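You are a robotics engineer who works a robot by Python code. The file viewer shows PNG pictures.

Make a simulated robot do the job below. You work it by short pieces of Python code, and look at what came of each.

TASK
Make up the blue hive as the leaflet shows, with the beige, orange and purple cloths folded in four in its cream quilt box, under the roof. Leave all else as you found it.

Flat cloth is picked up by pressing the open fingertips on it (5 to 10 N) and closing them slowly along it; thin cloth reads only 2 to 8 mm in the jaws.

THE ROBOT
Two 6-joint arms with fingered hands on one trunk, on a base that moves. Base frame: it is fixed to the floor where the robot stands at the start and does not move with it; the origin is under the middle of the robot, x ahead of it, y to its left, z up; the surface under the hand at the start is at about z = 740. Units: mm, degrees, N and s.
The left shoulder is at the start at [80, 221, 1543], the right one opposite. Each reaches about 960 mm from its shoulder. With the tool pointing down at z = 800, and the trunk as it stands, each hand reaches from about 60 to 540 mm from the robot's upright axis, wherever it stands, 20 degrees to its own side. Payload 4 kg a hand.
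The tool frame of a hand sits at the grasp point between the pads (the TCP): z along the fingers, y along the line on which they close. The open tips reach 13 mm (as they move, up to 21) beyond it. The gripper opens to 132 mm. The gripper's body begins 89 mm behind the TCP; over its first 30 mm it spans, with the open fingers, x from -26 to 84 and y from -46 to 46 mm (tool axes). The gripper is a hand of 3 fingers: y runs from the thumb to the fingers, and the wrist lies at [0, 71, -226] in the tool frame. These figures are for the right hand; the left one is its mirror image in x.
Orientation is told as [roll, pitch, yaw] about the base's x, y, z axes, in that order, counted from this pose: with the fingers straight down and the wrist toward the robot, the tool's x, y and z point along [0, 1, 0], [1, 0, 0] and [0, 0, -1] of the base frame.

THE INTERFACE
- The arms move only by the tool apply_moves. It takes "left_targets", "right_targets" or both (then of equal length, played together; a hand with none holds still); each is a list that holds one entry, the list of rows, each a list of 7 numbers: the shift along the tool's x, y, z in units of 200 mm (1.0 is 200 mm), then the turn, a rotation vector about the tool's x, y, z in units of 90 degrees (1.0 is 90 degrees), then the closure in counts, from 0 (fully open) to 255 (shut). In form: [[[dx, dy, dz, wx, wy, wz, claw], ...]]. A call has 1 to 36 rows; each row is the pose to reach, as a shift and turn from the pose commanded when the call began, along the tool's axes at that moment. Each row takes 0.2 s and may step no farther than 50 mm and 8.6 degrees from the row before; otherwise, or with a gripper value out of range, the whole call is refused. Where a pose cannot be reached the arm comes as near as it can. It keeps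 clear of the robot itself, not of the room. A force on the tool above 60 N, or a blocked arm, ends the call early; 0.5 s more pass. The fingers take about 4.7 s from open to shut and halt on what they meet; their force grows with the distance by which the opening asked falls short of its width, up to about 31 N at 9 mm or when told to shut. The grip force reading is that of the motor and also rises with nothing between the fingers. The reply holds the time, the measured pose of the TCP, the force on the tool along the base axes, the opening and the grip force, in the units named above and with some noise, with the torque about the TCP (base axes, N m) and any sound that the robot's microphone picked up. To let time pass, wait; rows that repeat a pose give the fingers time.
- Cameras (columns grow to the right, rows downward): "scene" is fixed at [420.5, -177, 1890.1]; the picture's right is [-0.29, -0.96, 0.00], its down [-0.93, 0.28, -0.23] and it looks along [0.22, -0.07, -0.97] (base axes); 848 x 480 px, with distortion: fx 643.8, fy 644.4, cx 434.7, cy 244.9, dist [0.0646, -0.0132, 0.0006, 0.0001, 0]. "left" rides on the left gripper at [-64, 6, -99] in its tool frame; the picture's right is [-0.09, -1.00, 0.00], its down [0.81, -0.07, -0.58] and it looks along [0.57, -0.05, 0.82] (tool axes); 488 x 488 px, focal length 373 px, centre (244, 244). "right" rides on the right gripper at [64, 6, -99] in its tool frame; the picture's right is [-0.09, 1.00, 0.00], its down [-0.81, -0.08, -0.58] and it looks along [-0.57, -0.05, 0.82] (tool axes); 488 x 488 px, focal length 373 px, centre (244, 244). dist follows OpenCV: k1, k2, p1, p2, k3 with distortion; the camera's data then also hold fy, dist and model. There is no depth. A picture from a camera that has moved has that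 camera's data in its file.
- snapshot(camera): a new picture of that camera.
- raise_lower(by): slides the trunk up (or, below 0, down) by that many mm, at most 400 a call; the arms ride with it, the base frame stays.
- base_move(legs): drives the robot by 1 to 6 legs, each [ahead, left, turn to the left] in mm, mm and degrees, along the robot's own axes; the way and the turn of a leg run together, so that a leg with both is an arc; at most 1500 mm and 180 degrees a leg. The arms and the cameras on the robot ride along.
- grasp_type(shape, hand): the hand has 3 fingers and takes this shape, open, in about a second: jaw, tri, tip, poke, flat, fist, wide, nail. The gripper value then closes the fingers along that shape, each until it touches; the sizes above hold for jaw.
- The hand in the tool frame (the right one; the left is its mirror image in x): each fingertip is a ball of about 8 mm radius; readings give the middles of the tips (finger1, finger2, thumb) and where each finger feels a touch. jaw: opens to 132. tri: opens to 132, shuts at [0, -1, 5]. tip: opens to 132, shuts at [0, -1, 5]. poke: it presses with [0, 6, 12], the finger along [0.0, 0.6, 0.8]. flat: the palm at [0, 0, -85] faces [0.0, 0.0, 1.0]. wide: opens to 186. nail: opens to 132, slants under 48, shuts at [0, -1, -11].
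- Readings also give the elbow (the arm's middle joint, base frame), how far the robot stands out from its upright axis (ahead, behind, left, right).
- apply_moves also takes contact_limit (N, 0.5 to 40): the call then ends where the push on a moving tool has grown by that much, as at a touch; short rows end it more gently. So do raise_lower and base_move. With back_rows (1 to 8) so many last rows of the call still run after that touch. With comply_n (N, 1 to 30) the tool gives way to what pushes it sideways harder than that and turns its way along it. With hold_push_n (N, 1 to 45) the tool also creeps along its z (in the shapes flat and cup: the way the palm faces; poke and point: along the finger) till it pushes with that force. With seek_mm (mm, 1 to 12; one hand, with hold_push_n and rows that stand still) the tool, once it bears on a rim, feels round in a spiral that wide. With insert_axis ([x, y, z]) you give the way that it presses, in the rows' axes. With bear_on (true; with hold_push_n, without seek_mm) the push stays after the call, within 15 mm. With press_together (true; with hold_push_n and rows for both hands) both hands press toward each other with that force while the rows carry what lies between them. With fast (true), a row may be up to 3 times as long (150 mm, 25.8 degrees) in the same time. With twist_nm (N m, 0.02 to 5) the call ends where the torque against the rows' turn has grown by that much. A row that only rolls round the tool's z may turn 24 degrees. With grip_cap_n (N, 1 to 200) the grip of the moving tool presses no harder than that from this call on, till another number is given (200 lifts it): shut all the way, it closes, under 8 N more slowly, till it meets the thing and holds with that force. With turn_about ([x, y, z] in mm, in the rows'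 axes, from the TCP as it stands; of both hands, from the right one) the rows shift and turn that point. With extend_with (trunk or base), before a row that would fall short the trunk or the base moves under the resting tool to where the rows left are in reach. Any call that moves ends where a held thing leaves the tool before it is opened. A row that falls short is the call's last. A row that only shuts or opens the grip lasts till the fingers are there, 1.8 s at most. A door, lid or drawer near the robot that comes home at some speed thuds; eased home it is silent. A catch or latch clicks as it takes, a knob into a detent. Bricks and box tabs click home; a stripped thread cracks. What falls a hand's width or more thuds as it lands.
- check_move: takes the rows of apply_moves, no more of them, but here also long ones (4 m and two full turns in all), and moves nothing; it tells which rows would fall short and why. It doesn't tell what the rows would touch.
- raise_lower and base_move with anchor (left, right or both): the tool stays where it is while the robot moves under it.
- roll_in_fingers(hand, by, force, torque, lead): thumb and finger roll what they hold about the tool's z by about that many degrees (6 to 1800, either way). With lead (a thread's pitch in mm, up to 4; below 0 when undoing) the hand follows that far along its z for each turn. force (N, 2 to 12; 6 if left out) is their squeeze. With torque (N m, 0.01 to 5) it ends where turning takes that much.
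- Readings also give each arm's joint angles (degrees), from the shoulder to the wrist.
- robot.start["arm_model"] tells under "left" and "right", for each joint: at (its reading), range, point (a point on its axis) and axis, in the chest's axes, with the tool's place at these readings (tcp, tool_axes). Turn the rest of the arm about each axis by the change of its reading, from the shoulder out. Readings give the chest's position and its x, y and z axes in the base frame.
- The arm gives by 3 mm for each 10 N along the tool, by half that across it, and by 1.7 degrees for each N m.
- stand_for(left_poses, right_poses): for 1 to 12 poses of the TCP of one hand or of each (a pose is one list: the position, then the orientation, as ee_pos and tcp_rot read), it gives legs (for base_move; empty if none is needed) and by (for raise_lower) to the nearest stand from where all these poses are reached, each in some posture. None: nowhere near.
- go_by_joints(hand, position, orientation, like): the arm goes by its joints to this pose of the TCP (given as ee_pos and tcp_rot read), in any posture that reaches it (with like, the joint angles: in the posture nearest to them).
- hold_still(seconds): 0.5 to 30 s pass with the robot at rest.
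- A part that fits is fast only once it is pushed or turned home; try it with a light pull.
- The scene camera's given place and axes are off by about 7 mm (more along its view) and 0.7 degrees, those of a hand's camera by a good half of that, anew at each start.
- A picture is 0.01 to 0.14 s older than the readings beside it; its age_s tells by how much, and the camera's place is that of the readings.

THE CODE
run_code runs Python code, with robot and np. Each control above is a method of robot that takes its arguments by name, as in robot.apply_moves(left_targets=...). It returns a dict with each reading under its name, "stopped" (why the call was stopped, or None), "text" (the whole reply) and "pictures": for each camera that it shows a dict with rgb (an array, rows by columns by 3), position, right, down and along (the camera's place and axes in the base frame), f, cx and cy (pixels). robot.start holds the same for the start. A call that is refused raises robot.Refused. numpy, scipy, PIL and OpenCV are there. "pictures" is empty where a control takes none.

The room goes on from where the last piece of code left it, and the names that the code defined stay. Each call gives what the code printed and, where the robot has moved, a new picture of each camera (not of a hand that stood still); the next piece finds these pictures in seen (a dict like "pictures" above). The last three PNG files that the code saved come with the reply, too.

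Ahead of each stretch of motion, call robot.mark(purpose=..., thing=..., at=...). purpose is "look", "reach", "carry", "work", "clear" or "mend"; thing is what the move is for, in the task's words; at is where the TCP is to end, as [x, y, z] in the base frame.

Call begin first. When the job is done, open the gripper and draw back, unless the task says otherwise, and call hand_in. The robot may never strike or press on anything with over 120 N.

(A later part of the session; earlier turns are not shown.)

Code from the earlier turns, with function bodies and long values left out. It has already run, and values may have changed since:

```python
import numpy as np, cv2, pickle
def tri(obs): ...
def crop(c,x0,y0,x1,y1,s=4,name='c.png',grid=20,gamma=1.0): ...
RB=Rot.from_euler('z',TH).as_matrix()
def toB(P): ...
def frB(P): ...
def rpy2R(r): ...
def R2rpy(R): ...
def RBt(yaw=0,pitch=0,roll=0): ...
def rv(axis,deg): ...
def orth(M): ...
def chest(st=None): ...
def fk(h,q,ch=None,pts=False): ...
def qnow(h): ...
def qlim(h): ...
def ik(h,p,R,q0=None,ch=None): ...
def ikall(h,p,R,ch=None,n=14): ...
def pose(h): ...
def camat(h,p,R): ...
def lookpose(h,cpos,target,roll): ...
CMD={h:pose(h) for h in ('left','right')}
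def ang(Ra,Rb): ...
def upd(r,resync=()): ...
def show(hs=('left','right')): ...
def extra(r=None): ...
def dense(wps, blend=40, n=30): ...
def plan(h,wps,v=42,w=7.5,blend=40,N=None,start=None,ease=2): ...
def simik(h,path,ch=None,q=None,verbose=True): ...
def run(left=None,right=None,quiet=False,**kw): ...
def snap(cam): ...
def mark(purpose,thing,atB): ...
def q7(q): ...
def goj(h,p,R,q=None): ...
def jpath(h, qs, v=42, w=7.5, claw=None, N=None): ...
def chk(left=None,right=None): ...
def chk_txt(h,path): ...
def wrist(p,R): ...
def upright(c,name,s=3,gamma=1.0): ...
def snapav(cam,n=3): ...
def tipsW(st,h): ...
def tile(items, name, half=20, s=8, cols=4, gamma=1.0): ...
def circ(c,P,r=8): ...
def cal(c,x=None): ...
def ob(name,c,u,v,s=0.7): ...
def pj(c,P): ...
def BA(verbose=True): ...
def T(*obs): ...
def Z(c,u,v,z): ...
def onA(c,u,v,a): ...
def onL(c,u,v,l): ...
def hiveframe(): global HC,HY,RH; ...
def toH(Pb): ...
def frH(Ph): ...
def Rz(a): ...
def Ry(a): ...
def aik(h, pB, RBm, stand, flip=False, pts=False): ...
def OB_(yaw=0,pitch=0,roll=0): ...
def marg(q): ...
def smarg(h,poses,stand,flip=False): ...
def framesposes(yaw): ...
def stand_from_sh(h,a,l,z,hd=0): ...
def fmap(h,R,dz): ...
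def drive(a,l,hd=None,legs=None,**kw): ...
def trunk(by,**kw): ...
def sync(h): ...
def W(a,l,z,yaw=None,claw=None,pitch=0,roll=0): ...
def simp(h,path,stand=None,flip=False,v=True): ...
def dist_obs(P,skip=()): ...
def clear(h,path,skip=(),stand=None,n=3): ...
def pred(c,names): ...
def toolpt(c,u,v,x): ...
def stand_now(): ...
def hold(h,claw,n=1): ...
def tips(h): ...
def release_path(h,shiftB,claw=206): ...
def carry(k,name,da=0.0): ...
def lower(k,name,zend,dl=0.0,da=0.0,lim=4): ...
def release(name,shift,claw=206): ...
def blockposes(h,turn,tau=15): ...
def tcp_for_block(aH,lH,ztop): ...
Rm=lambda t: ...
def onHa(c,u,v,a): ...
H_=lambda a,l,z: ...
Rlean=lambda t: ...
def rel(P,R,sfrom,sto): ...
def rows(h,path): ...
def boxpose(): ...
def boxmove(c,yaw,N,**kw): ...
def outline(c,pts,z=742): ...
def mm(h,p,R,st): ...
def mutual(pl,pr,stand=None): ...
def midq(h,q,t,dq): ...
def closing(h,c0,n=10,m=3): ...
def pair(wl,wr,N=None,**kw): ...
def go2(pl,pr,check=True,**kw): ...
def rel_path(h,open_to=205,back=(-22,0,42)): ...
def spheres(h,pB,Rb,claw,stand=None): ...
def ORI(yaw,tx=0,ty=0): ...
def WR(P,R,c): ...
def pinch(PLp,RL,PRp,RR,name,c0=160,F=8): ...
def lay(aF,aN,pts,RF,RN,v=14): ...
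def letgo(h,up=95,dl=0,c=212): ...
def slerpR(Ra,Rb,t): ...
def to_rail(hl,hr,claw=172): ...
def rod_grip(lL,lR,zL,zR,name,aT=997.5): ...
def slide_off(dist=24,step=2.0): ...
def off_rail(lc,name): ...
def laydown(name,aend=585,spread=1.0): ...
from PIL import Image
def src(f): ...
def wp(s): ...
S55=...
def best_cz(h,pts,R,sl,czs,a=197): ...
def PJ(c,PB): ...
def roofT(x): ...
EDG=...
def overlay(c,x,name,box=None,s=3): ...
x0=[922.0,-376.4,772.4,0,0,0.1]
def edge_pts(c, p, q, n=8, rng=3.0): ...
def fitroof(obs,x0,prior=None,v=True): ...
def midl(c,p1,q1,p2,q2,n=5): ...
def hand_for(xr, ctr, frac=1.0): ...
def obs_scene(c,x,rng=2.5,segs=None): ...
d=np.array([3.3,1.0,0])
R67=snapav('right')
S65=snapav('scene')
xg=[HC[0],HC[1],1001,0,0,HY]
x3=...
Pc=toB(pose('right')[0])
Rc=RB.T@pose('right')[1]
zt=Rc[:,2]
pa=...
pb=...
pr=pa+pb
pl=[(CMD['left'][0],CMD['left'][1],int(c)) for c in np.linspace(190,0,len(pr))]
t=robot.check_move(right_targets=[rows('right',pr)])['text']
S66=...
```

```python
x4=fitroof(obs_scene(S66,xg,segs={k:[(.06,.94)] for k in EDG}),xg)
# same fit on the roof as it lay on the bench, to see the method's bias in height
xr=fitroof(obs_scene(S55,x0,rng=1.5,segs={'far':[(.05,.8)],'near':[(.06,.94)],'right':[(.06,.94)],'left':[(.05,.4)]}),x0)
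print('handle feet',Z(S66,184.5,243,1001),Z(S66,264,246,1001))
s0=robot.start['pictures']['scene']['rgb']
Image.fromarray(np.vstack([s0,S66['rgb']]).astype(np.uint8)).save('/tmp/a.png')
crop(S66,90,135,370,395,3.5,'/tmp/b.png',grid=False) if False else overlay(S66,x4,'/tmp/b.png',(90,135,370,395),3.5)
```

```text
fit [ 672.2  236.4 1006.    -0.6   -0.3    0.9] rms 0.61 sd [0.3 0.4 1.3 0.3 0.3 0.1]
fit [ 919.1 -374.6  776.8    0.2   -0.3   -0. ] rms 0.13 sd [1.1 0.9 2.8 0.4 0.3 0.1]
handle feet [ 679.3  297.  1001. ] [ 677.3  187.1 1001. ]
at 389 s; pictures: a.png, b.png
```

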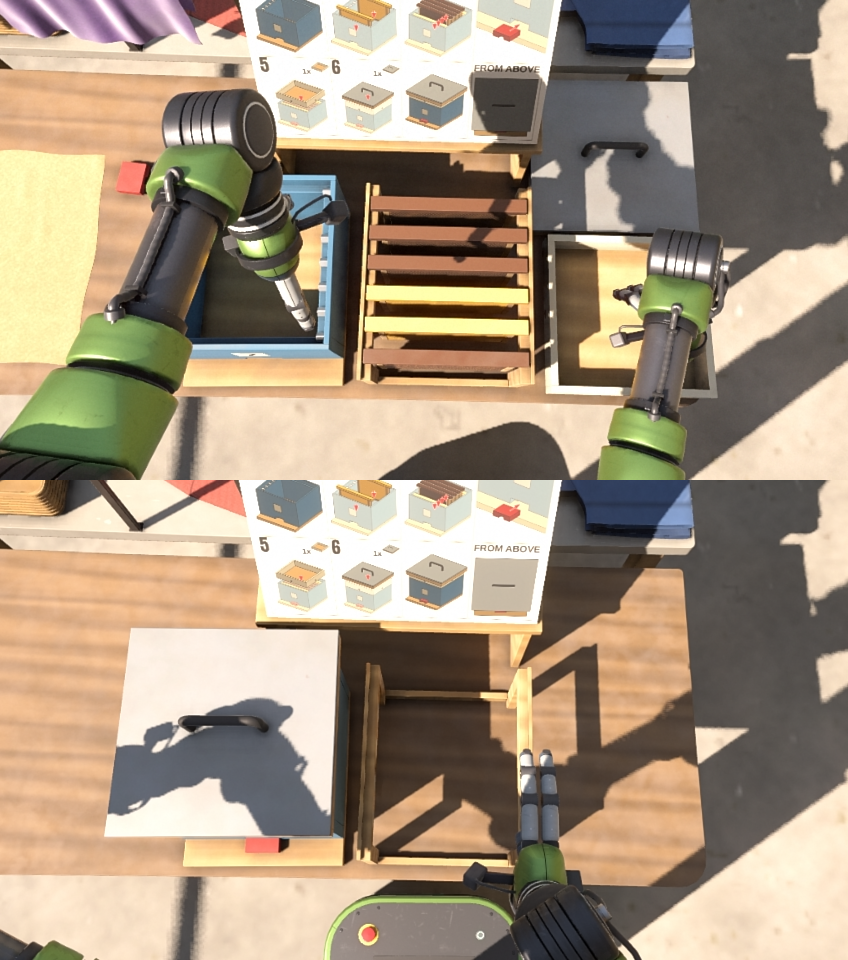

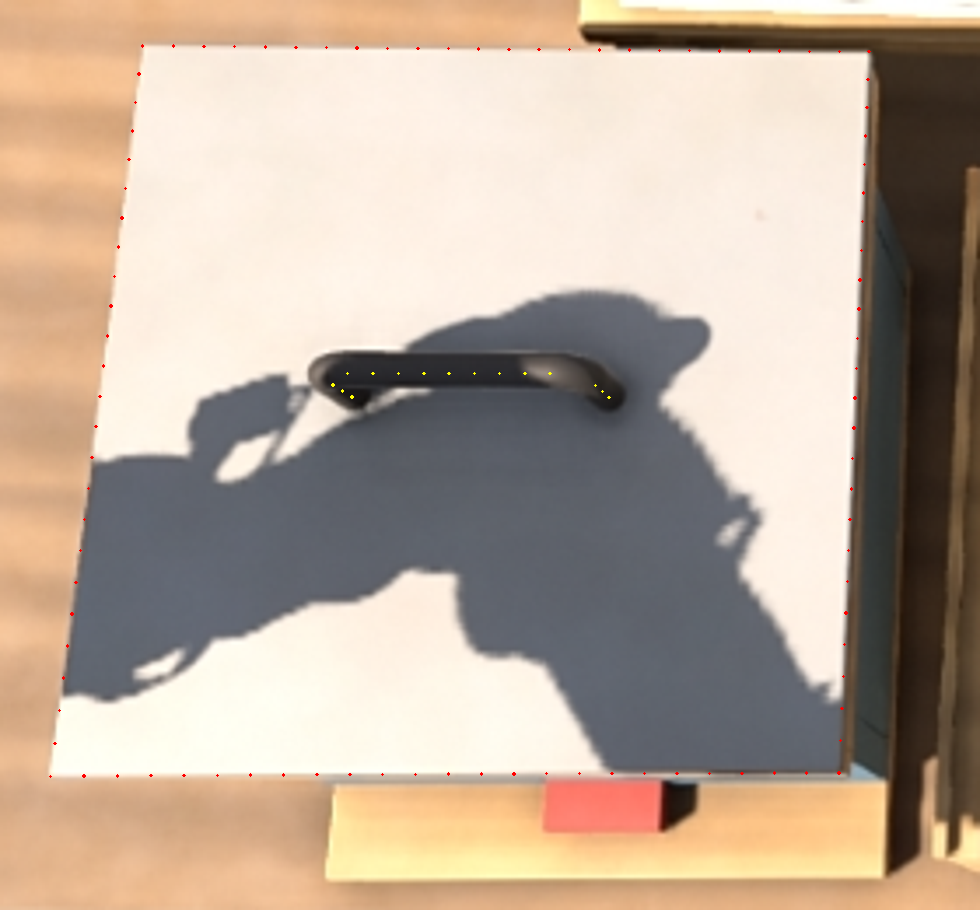

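Request:
hand_in()

```text
Handed in.
```

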